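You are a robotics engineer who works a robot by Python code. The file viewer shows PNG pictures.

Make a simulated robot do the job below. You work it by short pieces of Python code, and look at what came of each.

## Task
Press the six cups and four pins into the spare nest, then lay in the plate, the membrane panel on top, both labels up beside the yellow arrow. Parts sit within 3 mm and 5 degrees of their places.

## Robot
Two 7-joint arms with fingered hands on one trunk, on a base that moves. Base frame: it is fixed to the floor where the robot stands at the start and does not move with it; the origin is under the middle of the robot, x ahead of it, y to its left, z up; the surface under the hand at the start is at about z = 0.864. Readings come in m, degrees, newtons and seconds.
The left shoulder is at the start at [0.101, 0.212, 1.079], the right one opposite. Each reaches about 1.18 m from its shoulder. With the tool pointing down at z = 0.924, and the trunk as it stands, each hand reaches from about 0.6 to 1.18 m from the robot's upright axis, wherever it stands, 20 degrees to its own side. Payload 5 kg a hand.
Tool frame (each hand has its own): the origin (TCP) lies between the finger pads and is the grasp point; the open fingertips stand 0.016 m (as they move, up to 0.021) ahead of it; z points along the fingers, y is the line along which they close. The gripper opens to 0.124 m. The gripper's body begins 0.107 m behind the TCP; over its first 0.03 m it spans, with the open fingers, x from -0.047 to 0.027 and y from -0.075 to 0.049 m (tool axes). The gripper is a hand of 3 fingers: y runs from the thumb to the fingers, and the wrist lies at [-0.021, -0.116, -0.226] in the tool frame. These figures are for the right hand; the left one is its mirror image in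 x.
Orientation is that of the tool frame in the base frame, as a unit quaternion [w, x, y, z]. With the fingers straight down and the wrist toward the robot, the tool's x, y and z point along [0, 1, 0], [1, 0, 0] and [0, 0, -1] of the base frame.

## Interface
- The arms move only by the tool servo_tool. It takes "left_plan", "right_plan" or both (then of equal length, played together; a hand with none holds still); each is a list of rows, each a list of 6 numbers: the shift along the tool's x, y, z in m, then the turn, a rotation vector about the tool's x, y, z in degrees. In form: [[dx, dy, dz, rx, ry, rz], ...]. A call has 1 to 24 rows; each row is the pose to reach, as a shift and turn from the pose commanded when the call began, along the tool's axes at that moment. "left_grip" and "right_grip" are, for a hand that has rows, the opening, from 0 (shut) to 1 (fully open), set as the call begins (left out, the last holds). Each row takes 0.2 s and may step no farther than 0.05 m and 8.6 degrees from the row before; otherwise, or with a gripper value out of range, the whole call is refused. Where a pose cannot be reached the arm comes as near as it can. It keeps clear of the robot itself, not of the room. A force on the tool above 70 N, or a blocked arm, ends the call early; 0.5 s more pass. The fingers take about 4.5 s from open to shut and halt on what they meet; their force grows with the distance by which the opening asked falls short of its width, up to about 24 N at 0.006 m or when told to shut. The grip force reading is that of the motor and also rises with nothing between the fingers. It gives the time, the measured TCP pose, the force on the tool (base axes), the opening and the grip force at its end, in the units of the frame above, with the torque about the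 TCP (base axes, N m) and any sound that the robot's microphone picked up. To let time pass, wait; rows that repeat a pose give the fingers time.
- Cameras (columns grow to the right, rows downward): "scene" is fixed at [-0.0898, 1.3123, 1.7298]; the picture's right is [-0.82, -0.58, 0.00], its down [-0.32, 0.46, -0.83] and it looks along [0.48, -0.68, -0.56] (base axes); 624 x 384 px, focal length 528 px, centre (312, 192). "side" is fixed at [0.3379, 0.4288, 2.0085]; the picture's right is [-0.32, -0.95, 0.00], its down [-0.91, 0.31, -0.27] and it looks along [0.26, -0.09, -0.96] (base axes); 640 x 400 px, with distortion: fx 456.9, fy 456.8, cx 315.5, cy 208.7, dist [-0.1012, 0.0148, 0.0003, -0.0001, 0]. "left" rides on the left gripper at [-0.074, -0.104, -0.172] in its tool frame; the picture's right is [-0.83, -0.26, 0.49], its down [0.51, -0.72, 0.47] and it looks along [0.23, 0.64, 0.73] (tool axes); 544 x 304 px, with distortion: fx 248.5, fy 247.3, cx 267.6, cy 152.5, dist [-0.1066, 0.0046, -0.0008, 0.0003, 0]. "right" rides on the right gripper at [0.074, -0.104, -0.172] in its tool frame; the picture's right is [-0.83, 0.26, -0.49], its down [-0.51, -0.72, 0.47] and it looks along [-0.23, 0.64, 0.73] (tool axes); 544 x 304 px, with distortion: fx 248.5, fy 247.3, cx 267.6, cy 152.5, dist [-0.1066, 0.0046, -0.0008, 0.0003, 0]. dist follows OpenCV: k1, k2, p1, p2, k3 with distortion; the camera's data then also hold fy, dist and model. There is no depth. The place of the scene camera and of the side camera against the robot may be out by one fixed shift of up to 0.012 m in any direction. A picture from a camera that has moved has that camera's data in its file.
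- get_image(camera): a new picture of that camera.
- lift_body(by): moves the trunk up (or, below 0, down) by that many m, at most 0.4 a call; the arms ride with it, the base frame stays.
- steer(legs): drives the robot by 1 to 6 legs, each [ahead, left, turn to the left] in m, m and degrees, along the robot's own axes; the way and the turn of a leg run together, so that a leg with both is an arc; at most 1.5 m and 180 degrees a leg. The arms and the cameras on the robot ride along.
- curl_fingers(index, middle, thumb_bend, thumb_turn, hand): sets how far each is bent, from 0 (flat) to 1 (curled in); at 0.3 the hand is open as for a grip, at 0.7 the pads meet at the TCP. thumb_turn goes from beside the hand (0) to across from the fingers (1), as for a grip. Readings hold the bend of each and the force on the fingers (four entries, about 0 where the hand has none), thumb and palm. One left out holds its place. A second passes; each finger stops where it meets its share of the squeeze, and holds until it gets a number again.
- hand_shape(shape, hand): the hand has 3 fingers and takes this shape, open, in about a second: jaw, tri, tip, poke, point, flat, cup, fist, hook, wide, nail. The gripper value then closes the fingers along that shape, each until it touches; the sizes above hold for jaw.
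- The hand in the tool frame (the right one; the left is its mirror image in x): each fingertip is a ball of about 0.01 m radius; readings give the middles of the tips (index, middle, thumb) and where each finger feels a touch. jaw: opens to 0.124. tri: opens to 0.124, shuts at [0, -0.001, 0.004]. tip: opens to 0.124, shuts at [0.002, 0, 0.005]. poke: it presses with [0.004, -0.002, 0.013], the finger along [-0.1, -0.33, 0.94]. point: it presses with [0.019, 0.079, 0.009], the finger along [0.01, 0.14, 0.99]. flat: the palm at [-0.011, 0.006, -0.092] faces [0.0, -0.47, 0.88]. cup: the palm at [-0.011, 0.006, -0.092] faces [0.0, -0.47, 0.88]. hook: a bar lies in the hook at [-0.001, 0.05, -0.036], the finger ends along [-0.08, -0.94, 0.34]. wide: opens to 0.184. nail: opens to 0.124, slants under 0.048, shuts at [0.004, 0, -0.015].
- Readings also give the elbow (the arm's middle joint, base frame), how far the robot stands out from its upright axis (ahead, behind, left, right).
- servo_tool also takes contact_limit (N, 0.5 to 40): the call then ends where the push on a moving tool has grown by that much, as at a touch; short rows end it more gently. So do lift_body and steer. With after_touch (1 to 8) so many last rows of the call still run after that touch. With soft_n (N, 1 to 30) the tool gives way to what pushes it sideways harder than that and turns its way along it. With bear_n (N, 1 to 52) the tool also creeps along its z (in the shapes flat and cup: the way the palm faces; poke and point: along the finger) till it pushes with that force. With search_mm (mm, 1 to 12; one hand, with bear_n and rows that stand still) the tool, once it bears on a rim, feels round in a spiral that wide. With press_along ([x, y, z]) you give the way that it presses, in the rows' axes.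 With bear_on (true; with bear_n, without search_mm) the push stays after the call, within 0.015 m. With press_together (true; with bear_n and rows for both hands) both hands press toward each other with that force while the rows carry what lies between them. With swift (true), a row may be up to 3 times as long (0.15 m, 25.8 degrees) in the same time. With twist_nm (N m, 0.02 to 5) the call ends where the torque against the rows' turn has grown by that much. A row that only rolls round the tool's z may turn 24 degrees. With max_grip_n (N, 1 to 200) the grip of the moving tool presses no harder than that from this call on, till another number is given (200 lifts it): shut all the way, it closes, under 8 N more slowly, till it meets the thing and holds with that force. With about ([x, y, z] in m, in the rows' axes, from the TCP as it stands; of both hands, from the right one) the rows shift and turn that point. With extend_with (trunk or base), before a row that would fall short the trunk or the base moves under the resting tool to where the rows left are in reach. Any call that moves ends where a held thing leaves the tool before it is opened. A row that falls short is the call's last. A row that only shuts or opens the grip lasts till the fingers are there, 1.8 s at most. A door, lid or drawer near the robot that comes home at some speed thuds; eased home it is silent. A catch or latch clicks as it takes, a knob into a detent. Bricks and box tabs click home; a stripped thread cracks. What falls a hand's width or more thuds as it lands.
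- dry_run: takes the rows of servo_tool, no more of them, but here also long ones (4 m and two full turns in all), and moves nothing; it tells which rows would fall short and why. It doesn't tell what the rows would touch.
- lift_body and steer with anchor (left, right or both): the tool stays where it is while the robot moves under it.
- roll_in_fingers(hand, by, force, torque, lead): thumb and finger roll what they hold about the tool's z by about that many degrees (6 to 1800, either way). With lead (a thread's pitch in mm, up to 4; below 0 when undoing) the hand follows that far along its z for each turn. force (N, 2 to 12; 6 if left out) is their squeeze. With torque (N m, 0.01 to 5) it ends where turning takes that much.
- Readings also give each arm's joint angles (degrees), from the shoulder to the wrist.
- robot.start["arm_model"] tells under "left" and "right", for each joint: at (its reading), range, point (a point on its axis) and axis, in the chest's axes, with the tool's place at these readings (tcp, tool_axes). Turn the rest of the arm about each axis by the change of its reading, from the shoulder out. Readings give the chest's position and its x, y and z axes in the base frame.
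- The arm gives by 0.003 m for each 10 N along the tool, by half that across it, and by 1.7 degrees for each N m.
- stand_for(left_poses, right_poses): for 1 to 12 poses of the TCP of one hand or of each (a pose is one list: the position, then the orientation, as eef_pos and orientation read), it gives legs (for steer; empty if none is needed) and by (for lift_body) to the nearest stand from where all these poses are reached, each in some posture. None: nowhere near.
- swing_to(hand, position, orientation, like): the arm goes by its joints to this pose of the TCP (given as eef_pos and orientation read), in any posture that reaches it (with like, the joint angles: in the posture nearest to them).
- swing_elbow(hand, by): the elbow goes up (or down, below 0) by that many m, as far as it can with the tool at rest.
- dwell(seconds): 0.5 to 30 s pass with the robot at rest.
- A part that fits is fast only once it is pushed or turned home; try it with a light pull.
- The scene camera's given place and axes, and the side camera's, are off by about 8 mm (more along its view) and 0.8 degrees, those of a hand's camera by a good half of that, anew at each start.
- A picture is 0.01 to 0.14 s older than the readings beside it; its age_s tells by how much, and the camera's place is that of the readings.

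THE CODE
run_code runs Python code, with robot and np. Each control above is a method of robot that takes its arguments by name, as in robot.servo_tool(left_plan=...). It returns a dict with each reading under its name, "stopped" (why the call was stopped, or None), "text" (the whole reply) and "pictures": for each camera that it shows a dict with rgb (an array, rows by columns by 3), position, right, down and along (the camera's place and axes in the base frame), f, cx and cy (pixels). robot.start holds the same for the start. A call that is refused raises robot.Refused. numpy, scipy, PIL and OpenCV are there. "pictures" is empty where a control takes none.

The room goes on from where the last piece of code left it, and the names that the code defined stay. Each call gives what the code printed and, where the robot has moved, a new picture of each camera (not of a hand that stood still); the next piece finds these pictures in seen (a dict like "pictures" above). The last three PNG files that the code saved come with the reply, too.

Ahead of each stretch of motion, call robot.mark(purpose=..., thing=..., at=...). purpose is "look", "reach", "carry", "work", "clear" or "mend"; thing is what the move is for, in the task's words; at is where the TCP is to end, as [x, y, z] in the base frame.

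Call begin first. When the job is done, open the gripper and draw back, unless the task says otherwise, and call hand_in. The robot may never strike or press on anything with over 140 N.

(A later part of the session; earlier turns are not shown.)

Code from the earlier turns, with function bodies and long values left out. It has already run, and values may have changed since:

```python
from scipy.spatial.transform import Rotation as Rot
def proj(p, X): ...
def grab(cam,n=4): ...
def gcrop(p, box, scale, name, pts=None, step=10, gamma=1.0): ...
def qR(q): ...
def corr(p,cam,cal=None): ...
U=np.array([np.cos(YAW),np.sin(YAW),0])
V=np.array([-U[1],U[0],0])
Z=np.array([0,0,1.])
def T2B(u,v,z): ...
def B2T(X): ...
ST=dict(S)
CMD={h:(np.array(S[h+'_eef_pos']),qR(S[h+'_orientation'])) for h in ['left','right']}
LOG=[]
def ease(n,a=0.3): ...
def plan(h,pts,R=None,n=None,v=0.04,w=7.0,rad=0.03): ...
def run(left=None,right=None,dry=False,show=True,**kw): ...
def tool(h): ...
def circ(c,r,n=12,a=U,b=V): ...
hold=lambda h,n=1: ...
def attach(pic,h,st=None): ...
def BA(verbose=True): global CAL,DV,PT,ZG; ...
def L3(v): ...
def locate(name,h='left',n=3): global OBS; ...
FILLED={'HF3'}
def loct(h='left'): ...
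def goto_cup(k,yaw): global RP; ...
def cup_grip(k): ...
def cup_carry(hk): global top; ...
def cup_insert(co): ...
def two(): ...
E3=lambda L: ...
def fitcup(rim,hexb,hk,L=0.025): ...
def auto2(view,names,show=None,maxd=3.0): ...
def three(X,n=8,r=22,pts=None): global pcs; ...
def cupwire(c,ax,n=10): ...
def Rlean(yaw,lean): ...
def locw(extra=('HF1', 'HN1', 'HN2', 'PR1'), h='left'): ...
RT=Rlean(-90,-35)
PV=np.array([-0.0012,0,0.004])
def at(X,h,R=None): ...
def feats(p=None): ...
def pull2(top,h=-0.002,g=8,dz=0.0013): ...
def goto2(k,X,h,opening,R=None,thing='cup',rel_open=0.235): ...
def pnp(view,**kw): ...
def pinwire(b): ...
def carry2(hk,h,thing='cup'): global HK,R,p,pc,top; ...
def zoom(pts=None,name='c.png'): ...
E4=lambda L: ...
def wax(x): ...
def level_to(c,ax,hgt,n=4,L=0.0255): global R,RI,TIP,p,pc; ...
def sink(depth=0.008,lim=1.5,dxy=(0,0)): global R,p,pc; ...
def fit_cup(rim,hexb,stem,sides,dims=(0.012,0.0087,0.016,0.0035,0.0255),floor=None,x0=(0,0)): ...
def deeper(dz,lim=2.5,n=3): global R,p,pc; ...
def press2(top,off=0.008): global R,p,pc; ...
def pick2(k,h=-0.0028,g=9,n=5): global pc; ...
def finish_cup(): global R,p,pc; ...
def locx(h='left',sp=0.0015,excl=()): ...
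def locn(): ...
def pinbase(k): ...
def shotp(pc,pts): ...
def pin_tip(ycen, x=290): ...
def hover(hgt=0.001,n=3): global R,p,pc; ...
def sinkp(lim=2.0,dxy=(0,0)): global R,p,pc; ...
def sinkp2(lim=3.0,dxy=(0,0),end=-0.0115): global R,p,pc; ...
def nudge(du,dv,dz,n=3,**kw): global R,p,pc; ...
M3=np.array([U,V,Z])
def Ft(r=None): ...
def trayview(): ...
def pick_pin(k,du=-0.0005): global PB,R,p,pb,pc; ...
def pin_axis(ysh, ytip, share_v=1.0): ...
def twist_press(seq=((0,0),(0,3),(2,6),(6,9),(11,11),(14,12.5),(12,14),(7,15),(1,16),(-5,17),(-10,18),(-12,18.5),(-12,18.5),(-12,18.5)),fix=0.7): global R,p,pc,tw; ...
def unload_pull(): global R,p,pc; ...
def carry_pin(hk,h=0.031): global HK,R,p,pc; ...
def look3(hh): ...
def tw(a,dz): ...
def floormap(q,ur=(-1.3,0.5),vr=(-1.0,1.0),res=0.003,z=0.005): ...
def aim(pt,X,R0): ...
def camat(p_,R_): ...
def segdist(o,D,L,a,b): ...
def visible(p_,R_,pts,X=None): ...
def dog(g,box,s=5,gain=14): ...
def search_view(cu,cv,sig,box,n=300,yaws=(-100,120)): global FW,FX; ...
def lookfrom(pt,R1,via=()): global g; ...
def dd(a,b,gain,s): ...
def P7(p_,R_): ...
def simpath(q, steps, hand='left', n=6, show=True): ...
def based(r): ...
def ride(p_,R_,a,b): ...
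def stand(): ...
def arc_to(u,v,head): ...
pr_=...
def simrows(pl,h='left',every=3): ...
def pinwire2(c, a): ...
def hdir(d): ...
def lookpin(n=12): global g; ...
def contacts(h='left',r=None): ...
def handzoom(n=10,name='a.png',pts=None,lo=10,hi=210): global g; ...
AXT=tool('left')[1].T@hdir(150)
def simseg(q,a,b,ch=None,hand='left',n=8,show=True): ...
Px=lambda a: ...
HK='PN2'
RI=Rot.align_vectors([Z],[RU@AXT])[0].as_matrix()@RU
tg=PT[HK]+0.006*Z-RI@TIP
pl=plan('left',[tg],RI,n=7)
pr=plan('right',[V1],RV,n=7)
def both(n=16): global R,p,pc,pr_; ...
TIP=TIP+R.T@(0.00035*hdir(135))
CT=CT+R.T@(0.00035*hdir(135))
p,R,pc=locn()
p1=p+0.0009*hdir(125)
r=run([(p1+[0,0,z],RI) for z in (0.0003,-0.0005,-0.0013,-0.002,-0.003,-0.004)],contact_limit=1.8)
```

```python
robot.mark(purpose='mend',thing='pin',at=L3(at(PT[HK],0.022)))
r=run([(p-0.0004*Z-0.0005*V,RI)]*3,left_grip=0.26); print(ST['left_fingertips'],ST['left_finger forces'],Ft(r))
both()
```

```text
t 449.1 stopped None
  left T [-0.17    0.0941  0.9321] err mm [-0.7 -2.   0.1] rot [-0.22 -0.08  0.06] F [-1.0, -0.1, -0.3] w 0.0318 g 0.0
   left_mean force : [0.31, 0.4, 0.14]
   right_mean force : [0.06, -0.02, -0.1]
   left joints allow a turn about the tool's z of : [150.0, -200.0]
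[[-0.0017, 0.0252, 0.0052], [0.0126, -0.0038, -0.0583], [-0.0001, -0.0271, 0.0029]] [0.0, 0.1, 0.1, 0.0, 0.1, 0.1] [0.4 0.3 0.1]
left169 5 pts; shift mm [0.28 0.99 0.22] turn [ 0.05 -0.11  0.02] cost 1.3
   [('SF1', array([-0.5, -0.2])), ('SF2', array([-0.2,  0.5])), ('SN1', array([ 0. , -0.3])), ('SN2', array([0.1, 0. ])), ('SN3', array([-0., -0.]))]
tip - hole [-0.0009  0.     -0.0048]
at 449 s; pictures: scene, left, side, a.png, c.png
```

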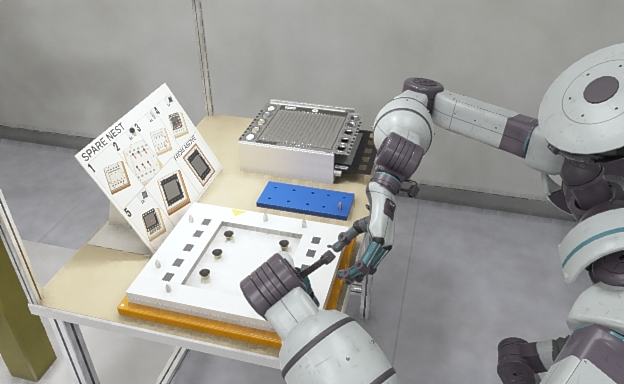

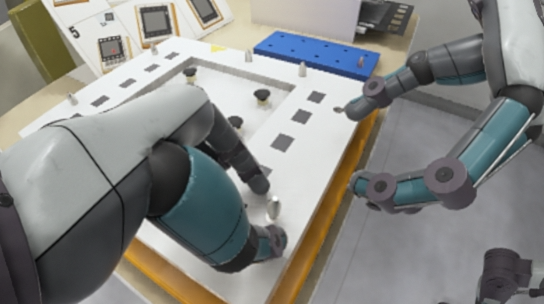

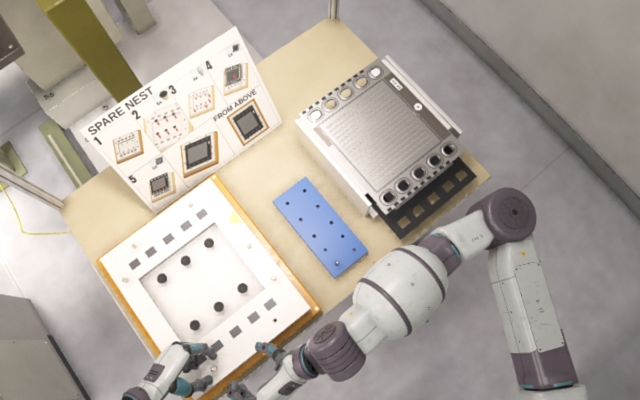

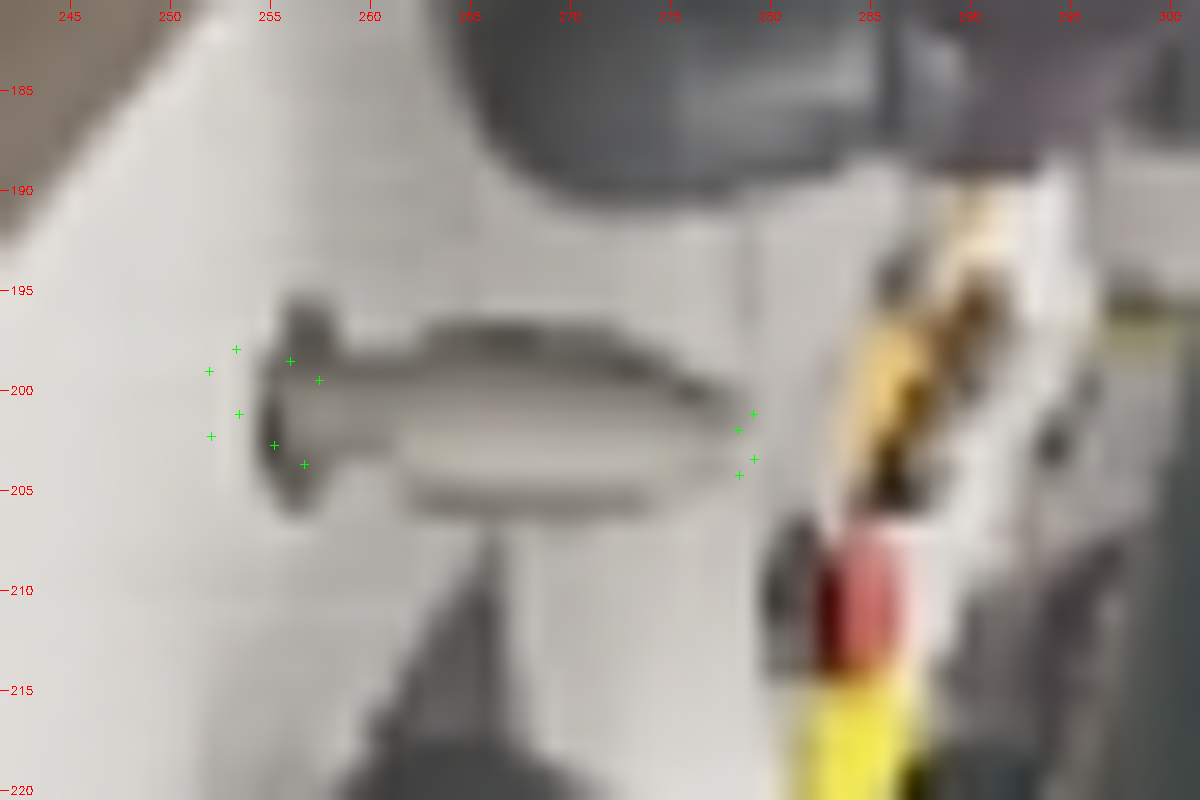

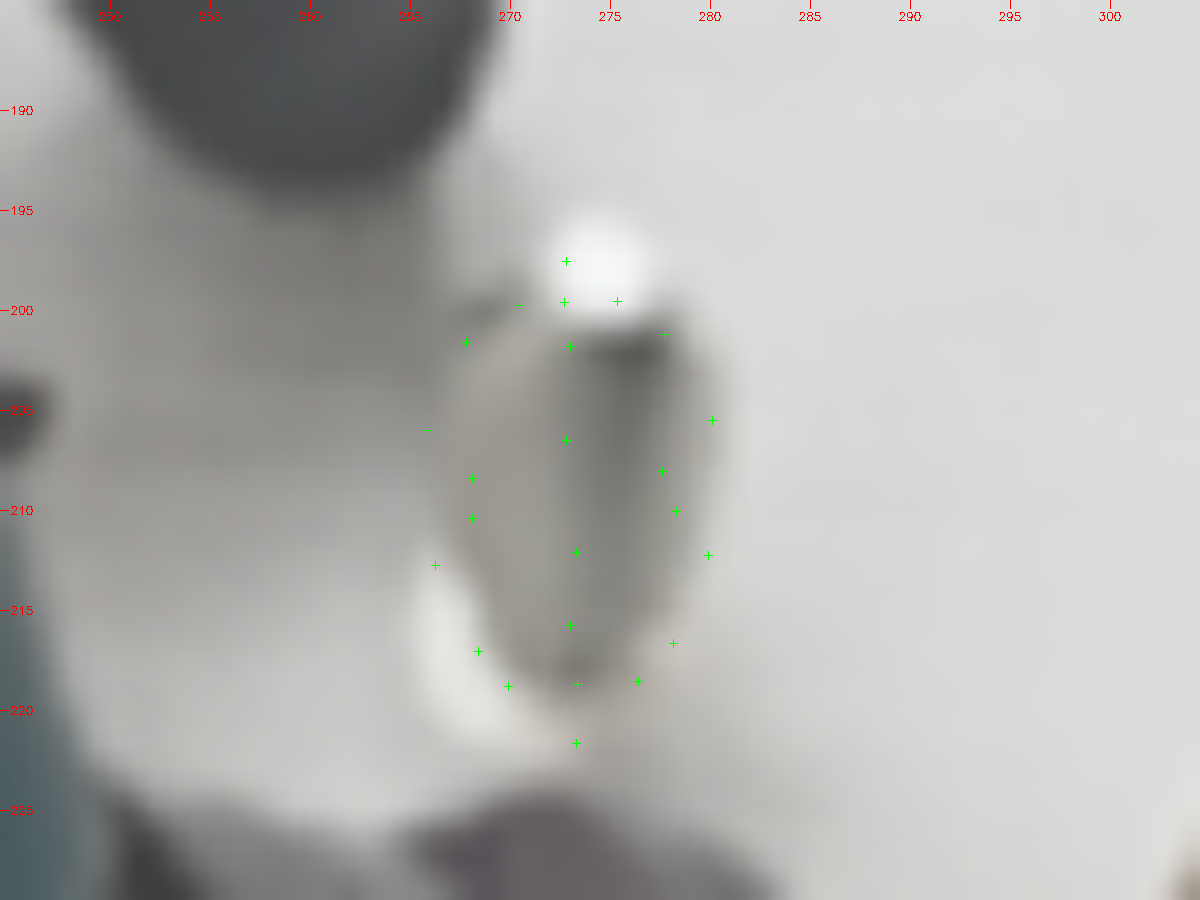

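```python
pb=PT[HK]+0.007*Z
RR0=Rlean(0,-10)@Px(15); PR0=T2B(-0.15,-0.60,1.10)
tg=at(pb-0.0005*U,0.0147)
pl=hold('left',3)+plan('left',[(CMD['left'][0]+tg)/2+0.004*Z,tg],RT,n=15,rad=0.003)
pr=plan('right',[T2B(-0.27,-0.12,1.02),PR0],RR0,n=18,rad=0.1)
print(max(np.linalg.norm(a[0]-b[0]) for a,b in zip(pr[:-1],pr[1:])), max(np.degrees(Rot.from_matrix(a[1].T@b[1]).magnitude()) for a,b in zip(pr[:-1],pr[1:])))
def steps(pl): return round(max(np.linalg.norm(a[0]-b[0]) for a,b in zip(pl[:-1],pl[1:])),3), round(max(np.degrees(Rot.from_matrix(a[1].T@b[1]).magnitude()) for a,b in zip(pl[:-1],pl[1:])),1)
print(steps(pl)); simrows(pl,'left',6); simrows(pr,'right',3); run(pl,pr,dry=True)
```

```text
0.04757663266311767 8.74972018715003
(np.float64(0.001), np.float64(6.8))
[-0.17  0.09  0.93] [100.  64. -49. 107. 110. -73.  -5.] 0.0 elbow [-0.52  0.49  0.99] wrist [-0.17  0.26  1.13] cam [-0.25  0.18  1.12]
[-0.17  0.09  0.94] [101.  67. -49. 118.  99. -66. -31.] 0.0 elbow [-0.55  0.5   1.  ] wrist [-0.24  0.22  1.15] cam [-0.31  0.18  1.08]
[-0.18  0.09  0.94] [ 95.  71. -45. 126.  92. -59. -51.] 0.0 elbow [-0.58  0.51  1.  ] wrist [-0.29  0.21  1.14] cam [-0.34  0.19  1.04]
[-0.24 -0.03  0.99] [111.  35. -61. 132.  67. -61. -24.] 0.0 elbow [-0.34 -0.6   0.98] wrist [-0.34 -0.2   1.16] cam [-0.37 -0.19  1.05]
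[-0.26 -0.15  1.02] [110.  51. -53. 140.  67. -61.  -3.] 0.0 elbow [-0.43 -0.71  1.  ] wrist [-0.38 -0.31  1.18] cam [-0.43 -0.27  1.09]
[-0.23 -0.29  1.05] [104.  68. -43. 139.  72. -58.  11.] 0.0 elbow [-0.54 -0.79  1.02] wrist [-0.38 -0.42  1.2 ] cam [-0.42 -0.35  1.13]
[-0.19 -0.43  1.07] [ 99.  80. -36. 132.  77. -59.  23.] 0.0 elbow [-0.64 -0.82  1.05] wrist [-0.36 -0.52  1.23] cam [-0.38 -0.43  1.18]
[-0.16 -0.55  1.09] [ 98.  84. -33. 121.  80. -65.  32.] 0.0 elbow [-0.67 -0.83  1.07] wrist [-0.34 -0.61  1.27] cam [-0.32 -0.51  1.23]
[-0.15 -0.6   1.1 ] [101.  84. -35. 115.  80. -69.  36.] 0.0 elbow [-0.67 -0.83  1.07] wrist [-0.32 -0.65  1.28] cam [-0.29 -0.55  1.25]
every row is in reach
left fingertips at the last pose, as now bent (base frame): [[0.353, 0.645, 0.936], [0.32, 0.664, 0.995], [0.336, 0.695, 0.939]]
right fingertips at the last pose, as now bent (base frame): [[0.646, 0.053, 1.108], [0.655, 0.032, 1.104], [0.562, 0.018, 1.084]]
at 449 s; pictures: scene, side
```

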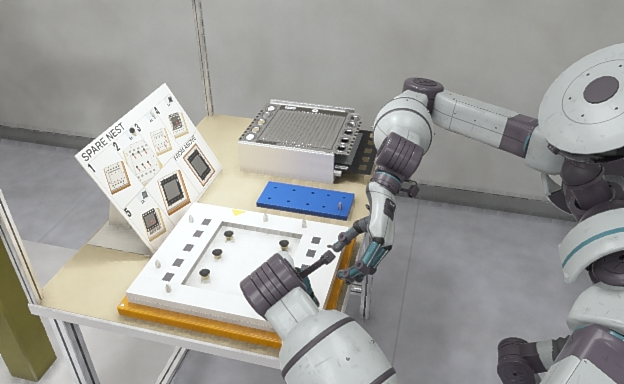

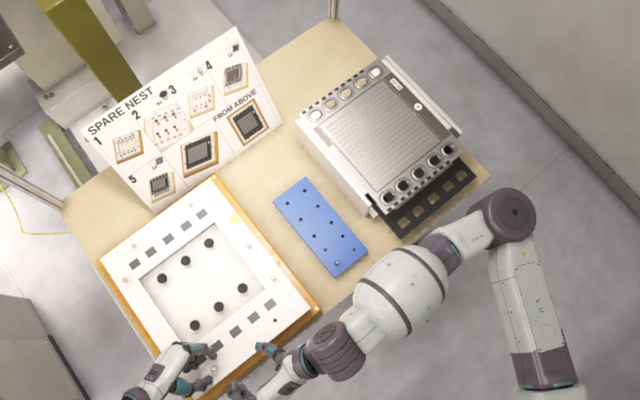

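```python
pl=hold('left',3)+plan('left',[(CMD['left'][0]+tg)/2+0.004*Z,tg],RT,n=16,rad=0.003)
pr=plan('right',[T2B(-0.26,-0.12,1.02),PR0],RR0,n=19,rad=0.1)
r=run(pl,pr,right_grip=1.0)
FILLED.discard('PN1'); p,R,pc=locn(); CMD['left']=(p,RT); print('pinch - base',B2T(p+R@PV)-B2T(pb)); zoom(pinwire(pb))
```

```text
t 453.4 stopped None
  left T [-0.1763  0.089   0.9413] err mm [ 1.  -0.2  0.7] rot [-0.09 -0.12 -0.26] F [0.3, 0.0, -0.8] w 0.0318 g 0.0
  right T [-0.1511 -0.5999  1.1001] err mm [-1.1 -0.3  0.1] rot [-0.06  0.13 -0.03] F [-0.1, 0.5, 1.1] w 0.1211 g 0.0
   left joints allow a turn about the tool's z of : [170.0, -80.0]
   right joints allow a turn about the tool's z of : [110.0, -170.0]
left170 1 pts; shift mm [ 0.02  0.4  -0.63] turn [0.02 0.01 0.  ] cost 0.1
   [('PN1', array([ 0. , -0.1]))]
pinch - base [ 0.0005 -0.0002  0.0148]
at 453 s; pictures: scene, right, left, side, c.png
```

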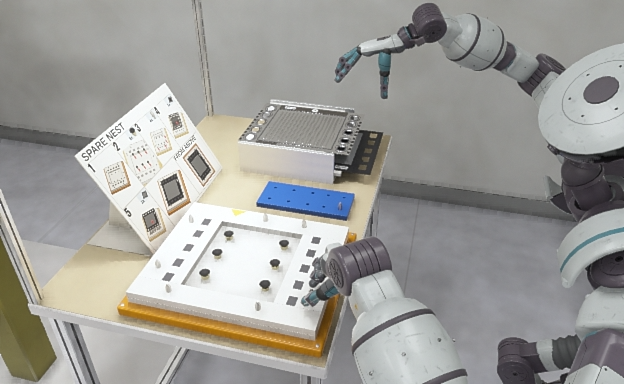

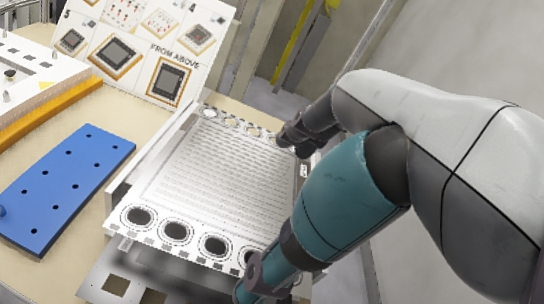

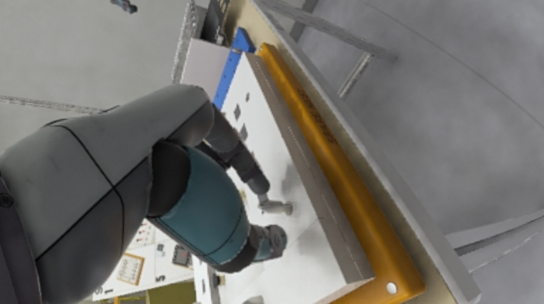

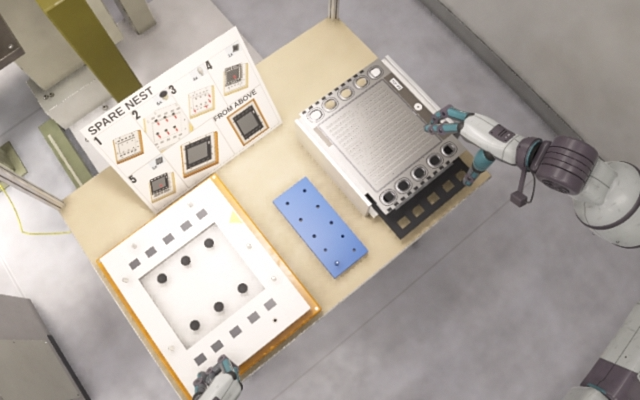

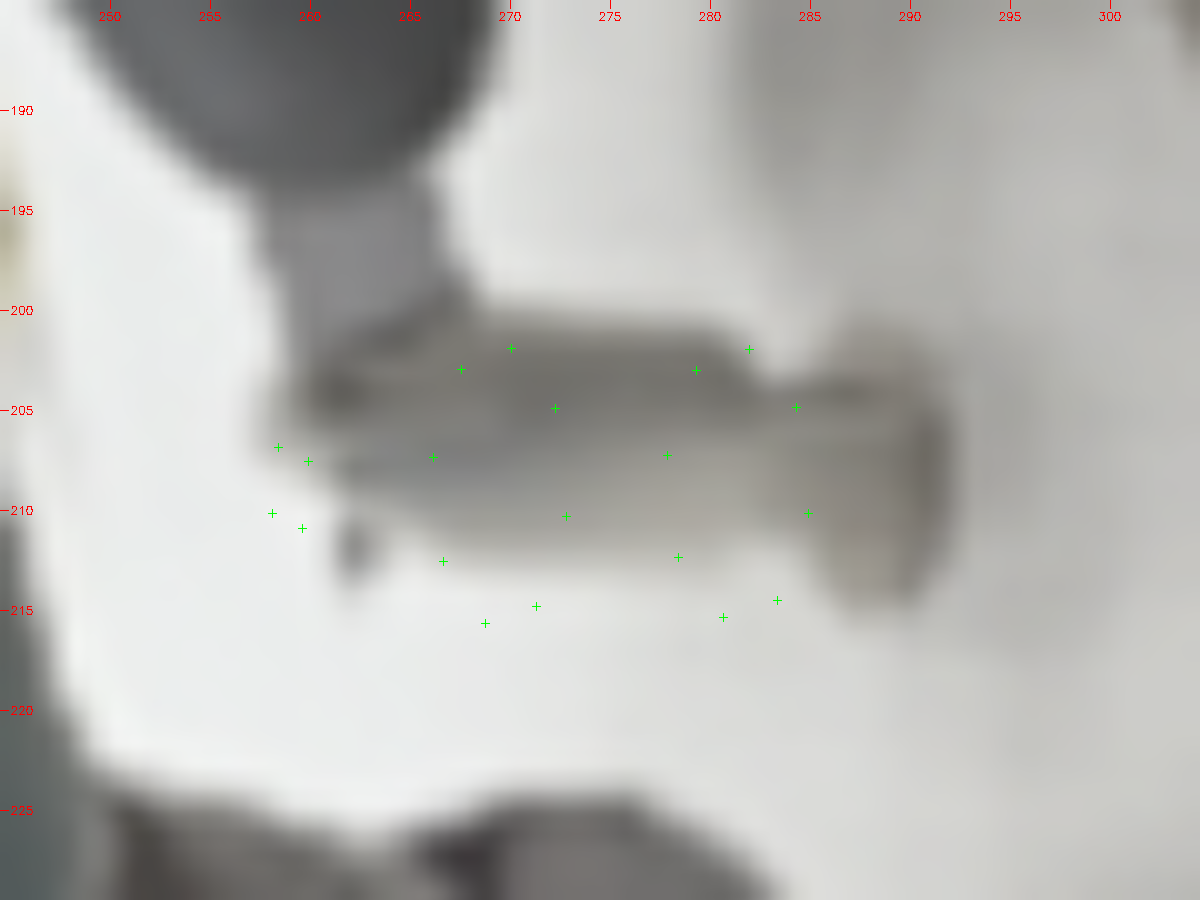

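```python
robot.mark(purpose='reach',thing='pin',at=L3(tg))
r=run([(tg-0.0003*V,RT)]*3,left_grip=0,max_grip_n=10); print(ST['left_fingertips'],ST['left_finger forces'],Ft(r))
p,R,pc=locn(); print('pinch - base',B2T(p+R@PV)-B2T(pb)); zoom(pinwire(pb))
```

```text
t 455.5 stopped None
  left T [-0.1773  0.0873  0.9412] err mm [ 0.6 -1.8  0.6] rot [-0.17  0.12 -0.16] F [-0.6, -0.5, -0.2] w 0.0062 g 10.1
   left_mean force : [0.36, -0.23, 0.14]
   left_touch : [[-0.0023, 0.0031, 0.0058], None, [-0.0025, -0.009, 0.0047]]
   right_mean force : [0.1, 0.06, 0.34]
   left joints allow a turn about the tool's z of : [170.0, -80.0]
[[-0.003, 0.0101, 0.0049], [0.0121, -0.0055, -0.0681], [-0.0003, -0.0171, 0.0029]] [9.1, 0.1, 0.1, 0.0, 8.9, 0.0] [ 0.3 -0.3  0.1]
left171 1 pts; shift mm [ 0.5   1.05 -0.66] turn [0.02 0.   0.02] cost 0.4
   [('PN1', array([ 0. , -0.1]))]
pinch - base [ 0.0002 -0.0014  0.0146]
at 455 s; pictures: scene, left, side, c.png
```

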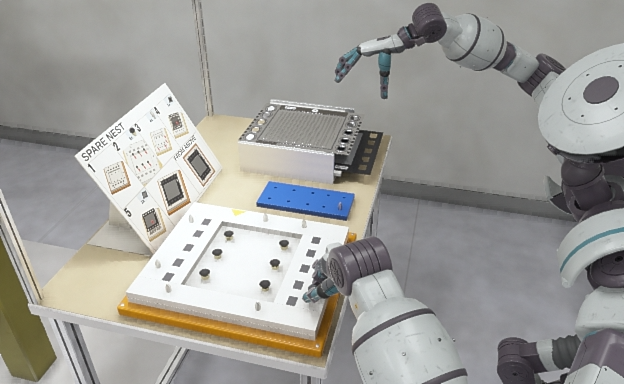

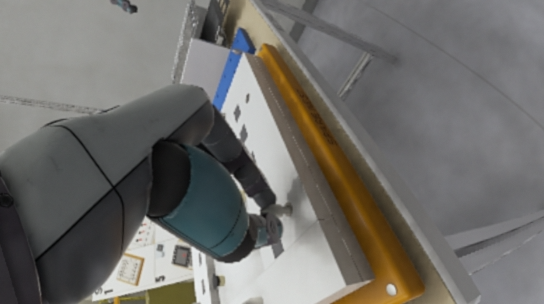

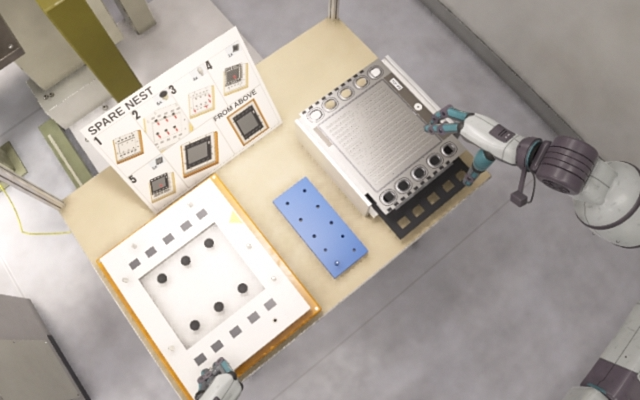

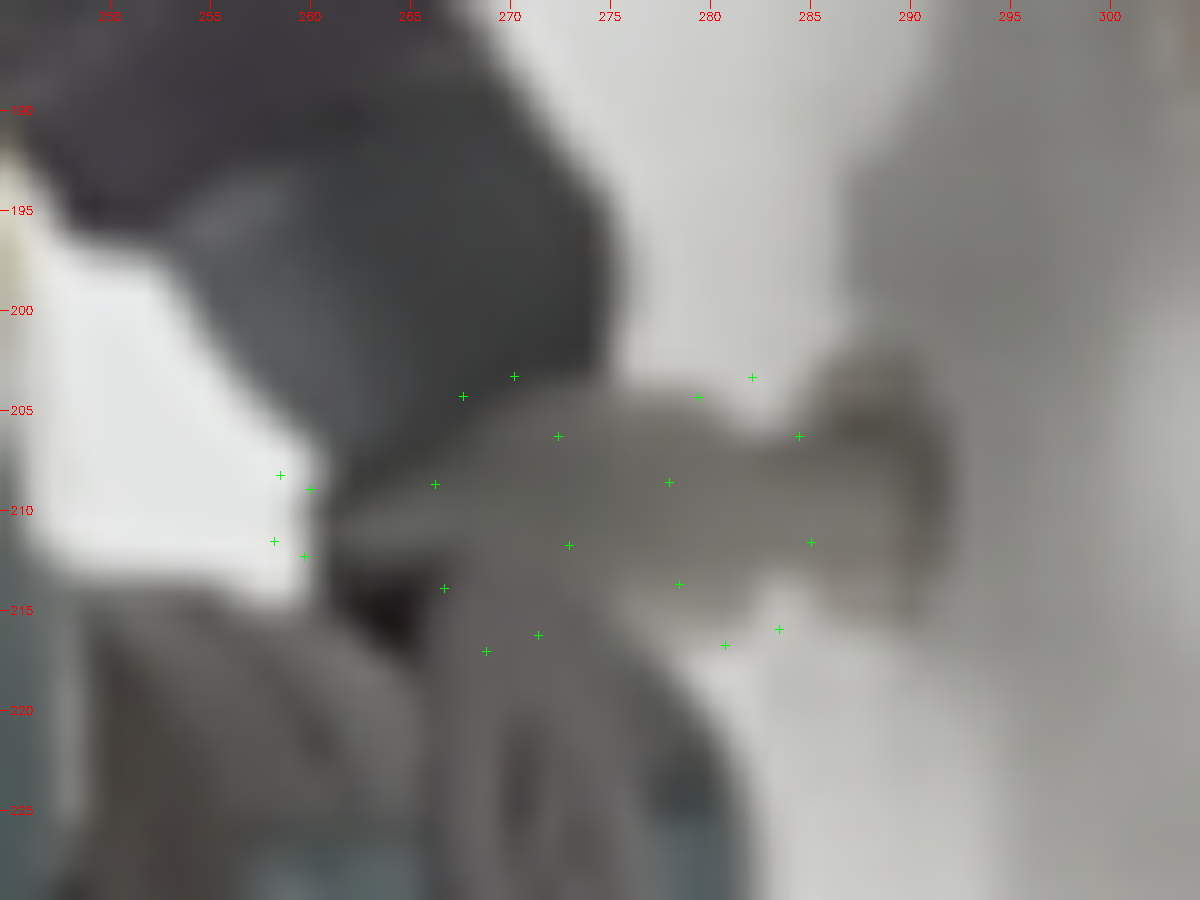

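```python
CMD['left']=(p,RT); TIP=R.T@(pb-0.012*Z+0.0007*V-p)
ok=twist_press(); print(ok)
```

```text
every row is in reach
left fingertips at the last pose, as now bent (base frame): [[0.344, 0.659, 0.917], [0.312, 0.669, 0.985], [0.341, 0.686, 0.92]]
t 458.4 stopped None
  left T [-0.1781  0.0873  0.9341] err mm [-0.9 -1.2 12.1] rot [-0.17 -1.23  0.3 ] F [6.6, -2.6, 23.3] w 0.0046 g 20.0
   left_mean force : [6.84, -2.78, 22.95]
   left_touch : [[-0.0061, 0.0084, 0.0104], None, [-0.0009, -0.0073, 0.0034]]
   right_mean force : [0.23, -0.18, -0.3]
   left joints allow a turn about the tool's z of : [150.0, -100.0]
[ 5.5 -5.  23. ] [[-0.0047, 0.0099, 0.0056], [0.0123, -0.0031, -0.0707], [0.0015, -0.0149, 0.002]] [40.6, 0.0, 0.0, 0.0, 18.0, 0.1]
   []
pinch - hole [-0.0014 -0.0025  0.0152]
False
at 458 s; pictures: scene, left, side, c.png
```

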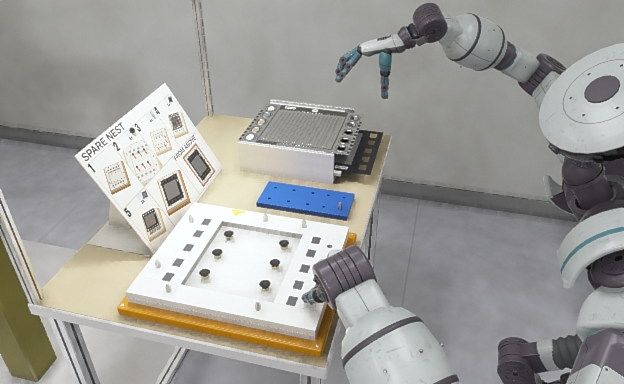

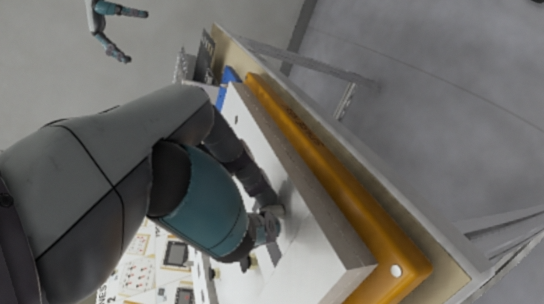

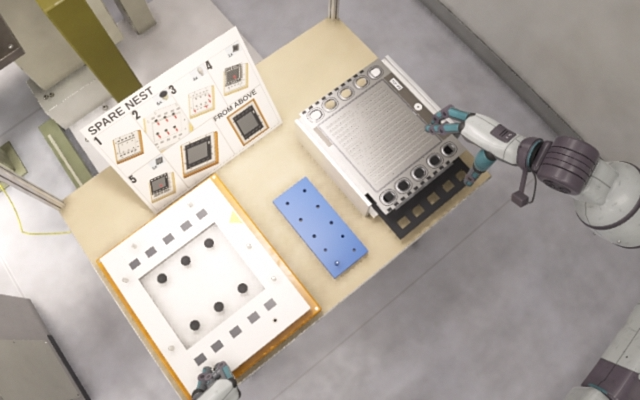

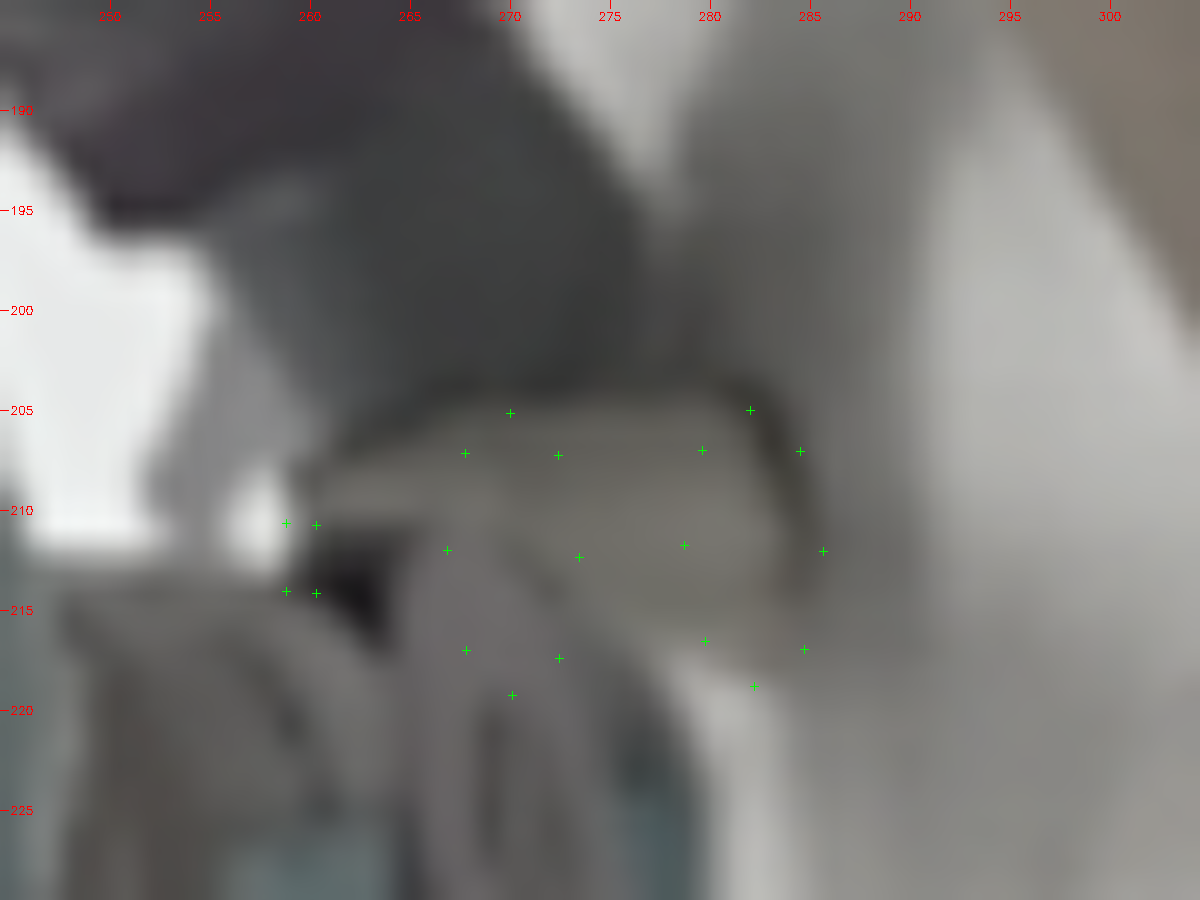

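```python
for l in LOG:
    if 'snap' in str(l.get('heard')) and l['time_s']>300: print(l['time_s'],B2T(l['left_eef_pos']),l['left_force'],l['left_fingertips'],l['left_finger forces'],l.get('left_touch'),np.round(M3@qR(l['left_orientation']),2)[2])
print(np.round(M3@tool('left')[1],2)[2]); contacts(); print(LOG[-1]['text'][-600:])
```

```text
324.3 [-0.0035 -0.1426  0.9329] [-4.0, 3.9, 17.7] [[-0.0032, 0.0118, 0.0052], [0.0126, -0.0015, -0.0712], [0.0008, -0.0131, 0.0022]] [17.3, 0.1, 0.0, 0.0, 25.8, 0.1] [[-0.0023, 0.006, 0.0072], None, [0.0001, -0.0063, 0.0067]] [ 0.59  0.   -0.81]
342.7 [-0.1017 -0.1456  0.9336] [4.7, -1.4, 21.5] [[-0.0034, 0.0114, 0.0058], [0.013, -0.0024, -0.0708], [0.0001, -0.0146, 0.0033]] [35.8, 0.0, 0.1, 0.0, 16.3, 0.0] [[-0.0054, 0.0084, 0.0112], None, [-0.0011, -0.007, 0.0058]] [ 0.6  -0.07 -0.8 ]
[ 0.59  0.01 -0.81]
0 tip [-0.1806  0.0776  0.9269] touch [-0.1787  0.0787  0.9222] dist 5.2 dir [ 0.38  0.21 -0.9 ]
2 tip [-0.1728  0.1014  0.9333] touch [-0.1754  0.0941  0.9308] dist 8.1 dir [-0.33 -0.89 -0.31]
.3, 0.32, 0.97]
right_finger forces: [0.0, 0.0, 0.0, 0.0, 0.0, 0.1]
right_fingertips: [[0.0087, 0.0695, 0.0038], [-0.0158, 0.0714, 0.005], [-0.0003, -0.0722, 0.0021]]
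right_joint angles: [120.6, 85.9, -56.7, 114.6, 81.5, -65.9, 36.0]
right_elbow: [0.1874, -0.3688, 1.091]
left joints allow a turn about the tool's z of: [150.0, -100.0]
trunk travel left (down, up): [-0.264, 0.299]
robot x, y, heading: [-0.2038, 0.2163, 20.3]
stands out: [0.782, 0.299, 0.741, 0.768]
chest position: [-0.1266, 0.2474, 1.088]
chest axes: [[0.7533, 0.2775, -0.5962], [-0.3449, 0.9386, 0.001], [0.5599, 0.2049, 0.8028]]
at 458 s; pictures: none, as the robot has not moved
```

```python
p0,R0=CMD['left']; piv=p0+R0@np.array([-0.002,-0.002,0.005])
xh=np.cross(R0[:,1],-Z); xh/=np.linalg.norm(xh)
def rot_about(tw_,roll,lean,dz=0):
    Q=Rot.from_rotvec(np.radians(tw_)*Z).as_matrix()@Rot.from_rotvec(np.radians(-roll)*xh).as_matrix()@Rot.from_rotvec(np.radians(lean)*R0[:,1]).as_matrix()
    return (piv+Q@(p0-piv)+dz*Z,Q@R0)
pl=[rot_about(22*s,6*min(1,1.4*s),5*min(1,1.4*s),0.001*min(1,3*s)) for s in ease(6)]; pl+=pl[-1:]
print(np.round(M3@pl[-1][1],2)[2])
if pl[-1][1][2,1]>0.05 and pl[-1][1][2,0]>0.6:
    robot.mark(purpose='work',thing='pin',at=L3(p-0.001*Z))
    r=run(pl); print(Ft(r),ST['left_fingertips'],ST['left_finger forces'],r.get('heard'))
    p,R,pc=locn(); print('pinch - hole',B2T(p+R@PV)-B2T(PT[HK])); zoom(pinwire(PT[HK]))
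```

```text
[ 0.64  0.1  -0.76]
t 460.1 stopped None
  left T [-0.1803  0.0857  0.9328] err mm [-2.7 -3.5  9.7] rot [-0.37 -0.77 -0.23] F [1.0, -4.0, 18.8] w 0.0048 g 20.1
   left_touch : [[-0.0065, 0.0059, 0.0102], None, [0.0011, -0.0082, 0.0048]]
   left joints allow a turn about the tool's z of : [200.0, -50.0]
[-0.4 -4.1 18.8] [[-0.006, 0.0088, 0.0062], [0.0123, -0.0031, -0.0707], [0.0042, -0.0156, 0.0018]] [34.4, 0.0, 0.0, 0.1, 16.3, 0.1] None
left173 2 pts; shift mm [ 0.19  1.52 -0.56] turn [0.02 0.   0.06] cost 2.1
   [('PN1', array([ 0.4, -0.1])), ('SN1', array([-0.6, -0.4]))]
pinch - hole [-0.0025 -0.0025  0.0135]
at 460 s; pictures: scene, left, side, c.png
```

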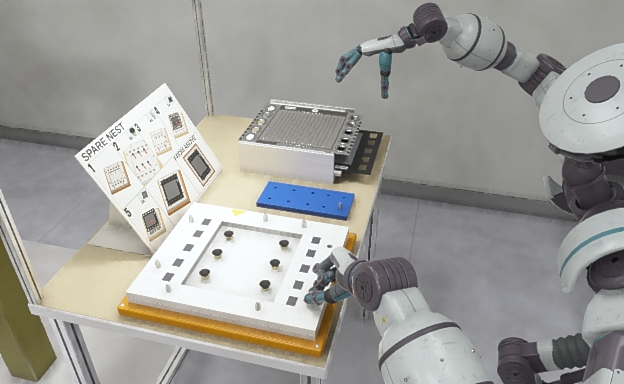

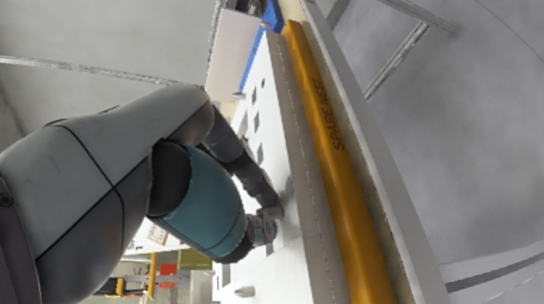

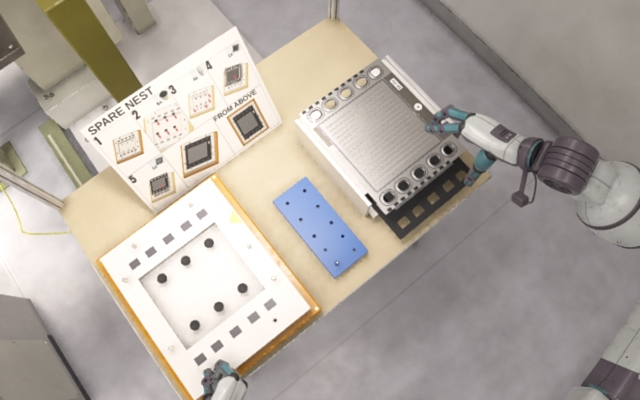

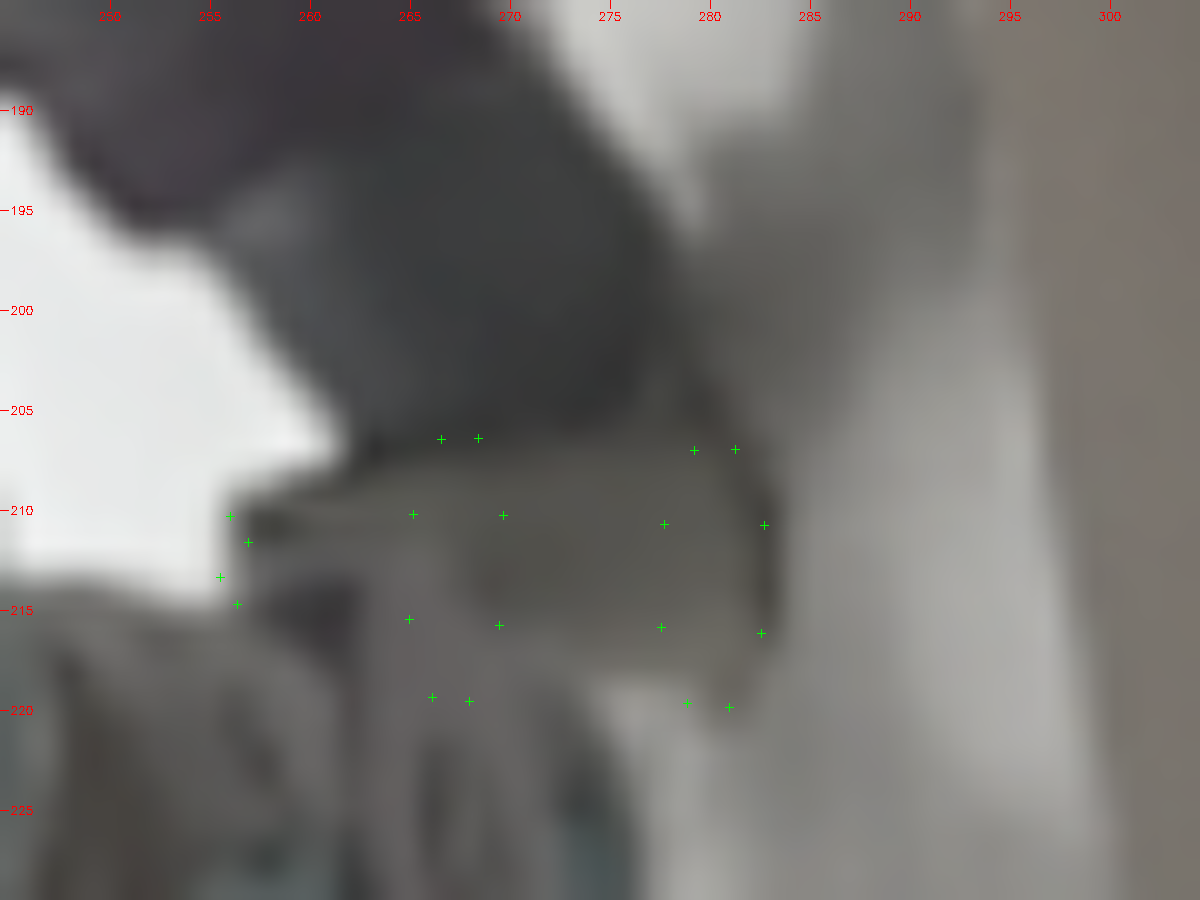

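```python
R1=CMD['left'][1]; RT2=Rlean(-84,-30); tg=at(PT[HK]+0.0*U-0.001*V,0.018,RT2)
robot.mark(purpose='mend',thing='pin',at=L3(tg))
pu=at(PT[HK]-0.001*U-0.0015*V,0.0145,R1)
r=run([((CMD['left'][0]+pu)/2,R1),(pu,R1)],show=False); print(Ft(r),r.get('heard'))
r=run(hold('left',2)+plan('left',[tg],RT2,n=3),left_grip=0.17); print(Ft(r),r.get('heard'),ST['left_finger forces'])
p,R,pc=locn(); CMD['left']=(p,RT2); print('pinch - hole',B2T(p+R@PV)-B2T(PT[HK])); zoom(pinwire(PT[HK]))
```

```text
[ 2.9 -5.5  0.5] None
t 464.4 stopped None
  left T [-0.1772  0.0893  0.9378] err mm [-1.1  0.5  0.8] rot [ 0.2   0.06 -0.13] F [-0.2, -1.1, -0.2] w 0.0208 g 0.1
   left joints allow a turn about the tool's z of : [170.0, -120.0]
[-0.6 -1.  -0.2] None [0.0, 0.1, 0.0, 0.0, 0.1, 0.1]
left174 1 pts; shift mm [-0.15 -0.06 -0.18] turn [ 0.    0.   -0.01] cost 0.0
   [('PN1', array([ 0., -0.]))]
pinch - hole [-0.001  -0.0001  0.0186]
at 464 s; pictures: scene, left, side, c.png
```

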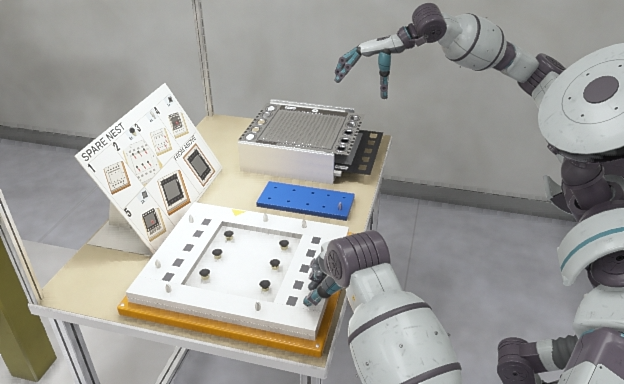

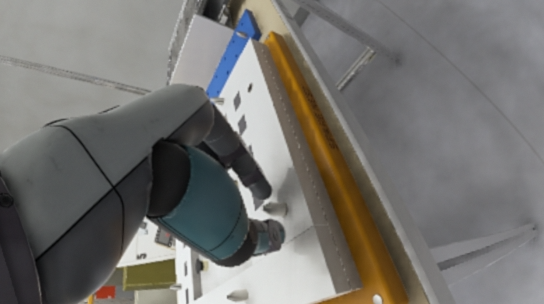

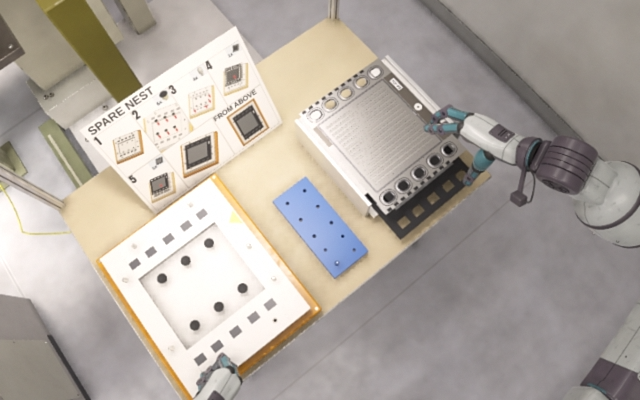

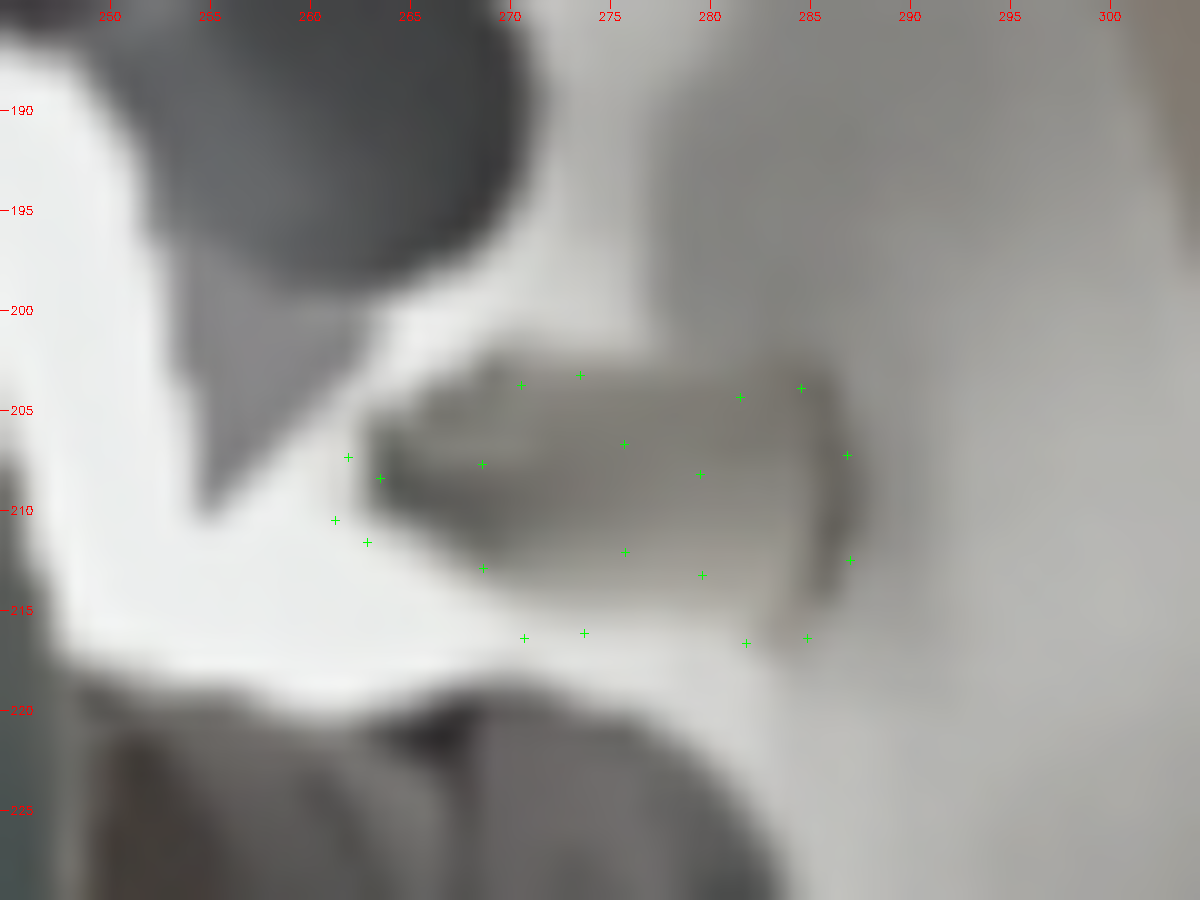

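```python
p1=p+0.0008*U-0.0005*Z-0.0003*V
r=run([(p1,RT2)]*2,left_grip=0,max_grip_n=16); print(ST['left_fingertips'],ST['left_finger forces'],Ft(r))
p,R,pc=locn(); print('pinch - hole',B2T(p+R@PV)-B2T(PT[HK])); zoom(pinwire(PT[HK]),'b.png')
if min(ST['left_finger forces'][0],ST['left_finger forces'][4])>8:
    TIP=R.T@(PT[HK]-0.011*Z-p)
    ok=twist_press(seq=((0,1),(1,3),(0,5),(-3,7),(-7,8.5),(-11,9.5),(-13,10),(-13,10),(-13,10))); print(ok)
```

```text
t 466.1 stopped None
  left T [-0.1775  0.0887  0.9373] err mm [-0.8 -0.5  0.2] rot [ 0.17  0.05 -0.02] F [0.3, -1.7, 0.6] w 0.0026 g 15.8
   left_touch : [[-0.0028, 0.0036, 0.0066], None, [-0.0016, -0.0065, 0.0062]]
   left joints allow a turn about the tool's z of : [170.0, -120.0]
[[-0.0029, 0.011, 0.006], [0.0128, -0.0044, -0.0674], [0.0006, -0.0141, 0.0033]] [15.9, 0.0, 0.0, 0.1, 12.3, 0.1] [-0.3 -1.7  0.6]
left175 1 pts; shift mm [0.65 0.35 0.66] turn [-0.02 -0.01  0.02] cost 0.2
   [('PN1', array([-0.1,  0.1]))]
pinch - hole [-0.0004 -0.0005  0.0189]
every row is in reach
left fingertips at the last pose, as now bent (base frame): [[0.346, 0.659, 0.92], [0.32, 0.668, 0.991], [0.341, 0.684, 0.924]]
t 468.1 stopped None
  left T [-0.1831  0.0892  0.9335] err mm [-6.  -2.5  6.4] rot [ 0.13 -0.21  0.19] F [-16.7, -1.4, 14.5] w 0.004 g 20.0
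   left_mean force : [-16.96, -2.42, 14.33]
   left_touch : [[0.0011, 0.0034, 0.0088], None, [0.006, -0.0027, 0.0063]]
   right_mean force : [-0.75, 0.05, 0.01]
   left joints allow a turn about the tool's z of : [160.0, -140.0]
[-16.8   3.6  14.3] [[-0.0035, 0.0057, 0.004], [0.0135, -0.0027, -0.071], [0.0055, -0.0088, 0.0012]] [28.5, 0.0, 0.0, 0.0, 25.6, 0.1]
   []
pinch - hole [-0.0067 -0.0004  0.0145]
False
at 468 s; pictures: scene, left, side, b.png, c.png
```

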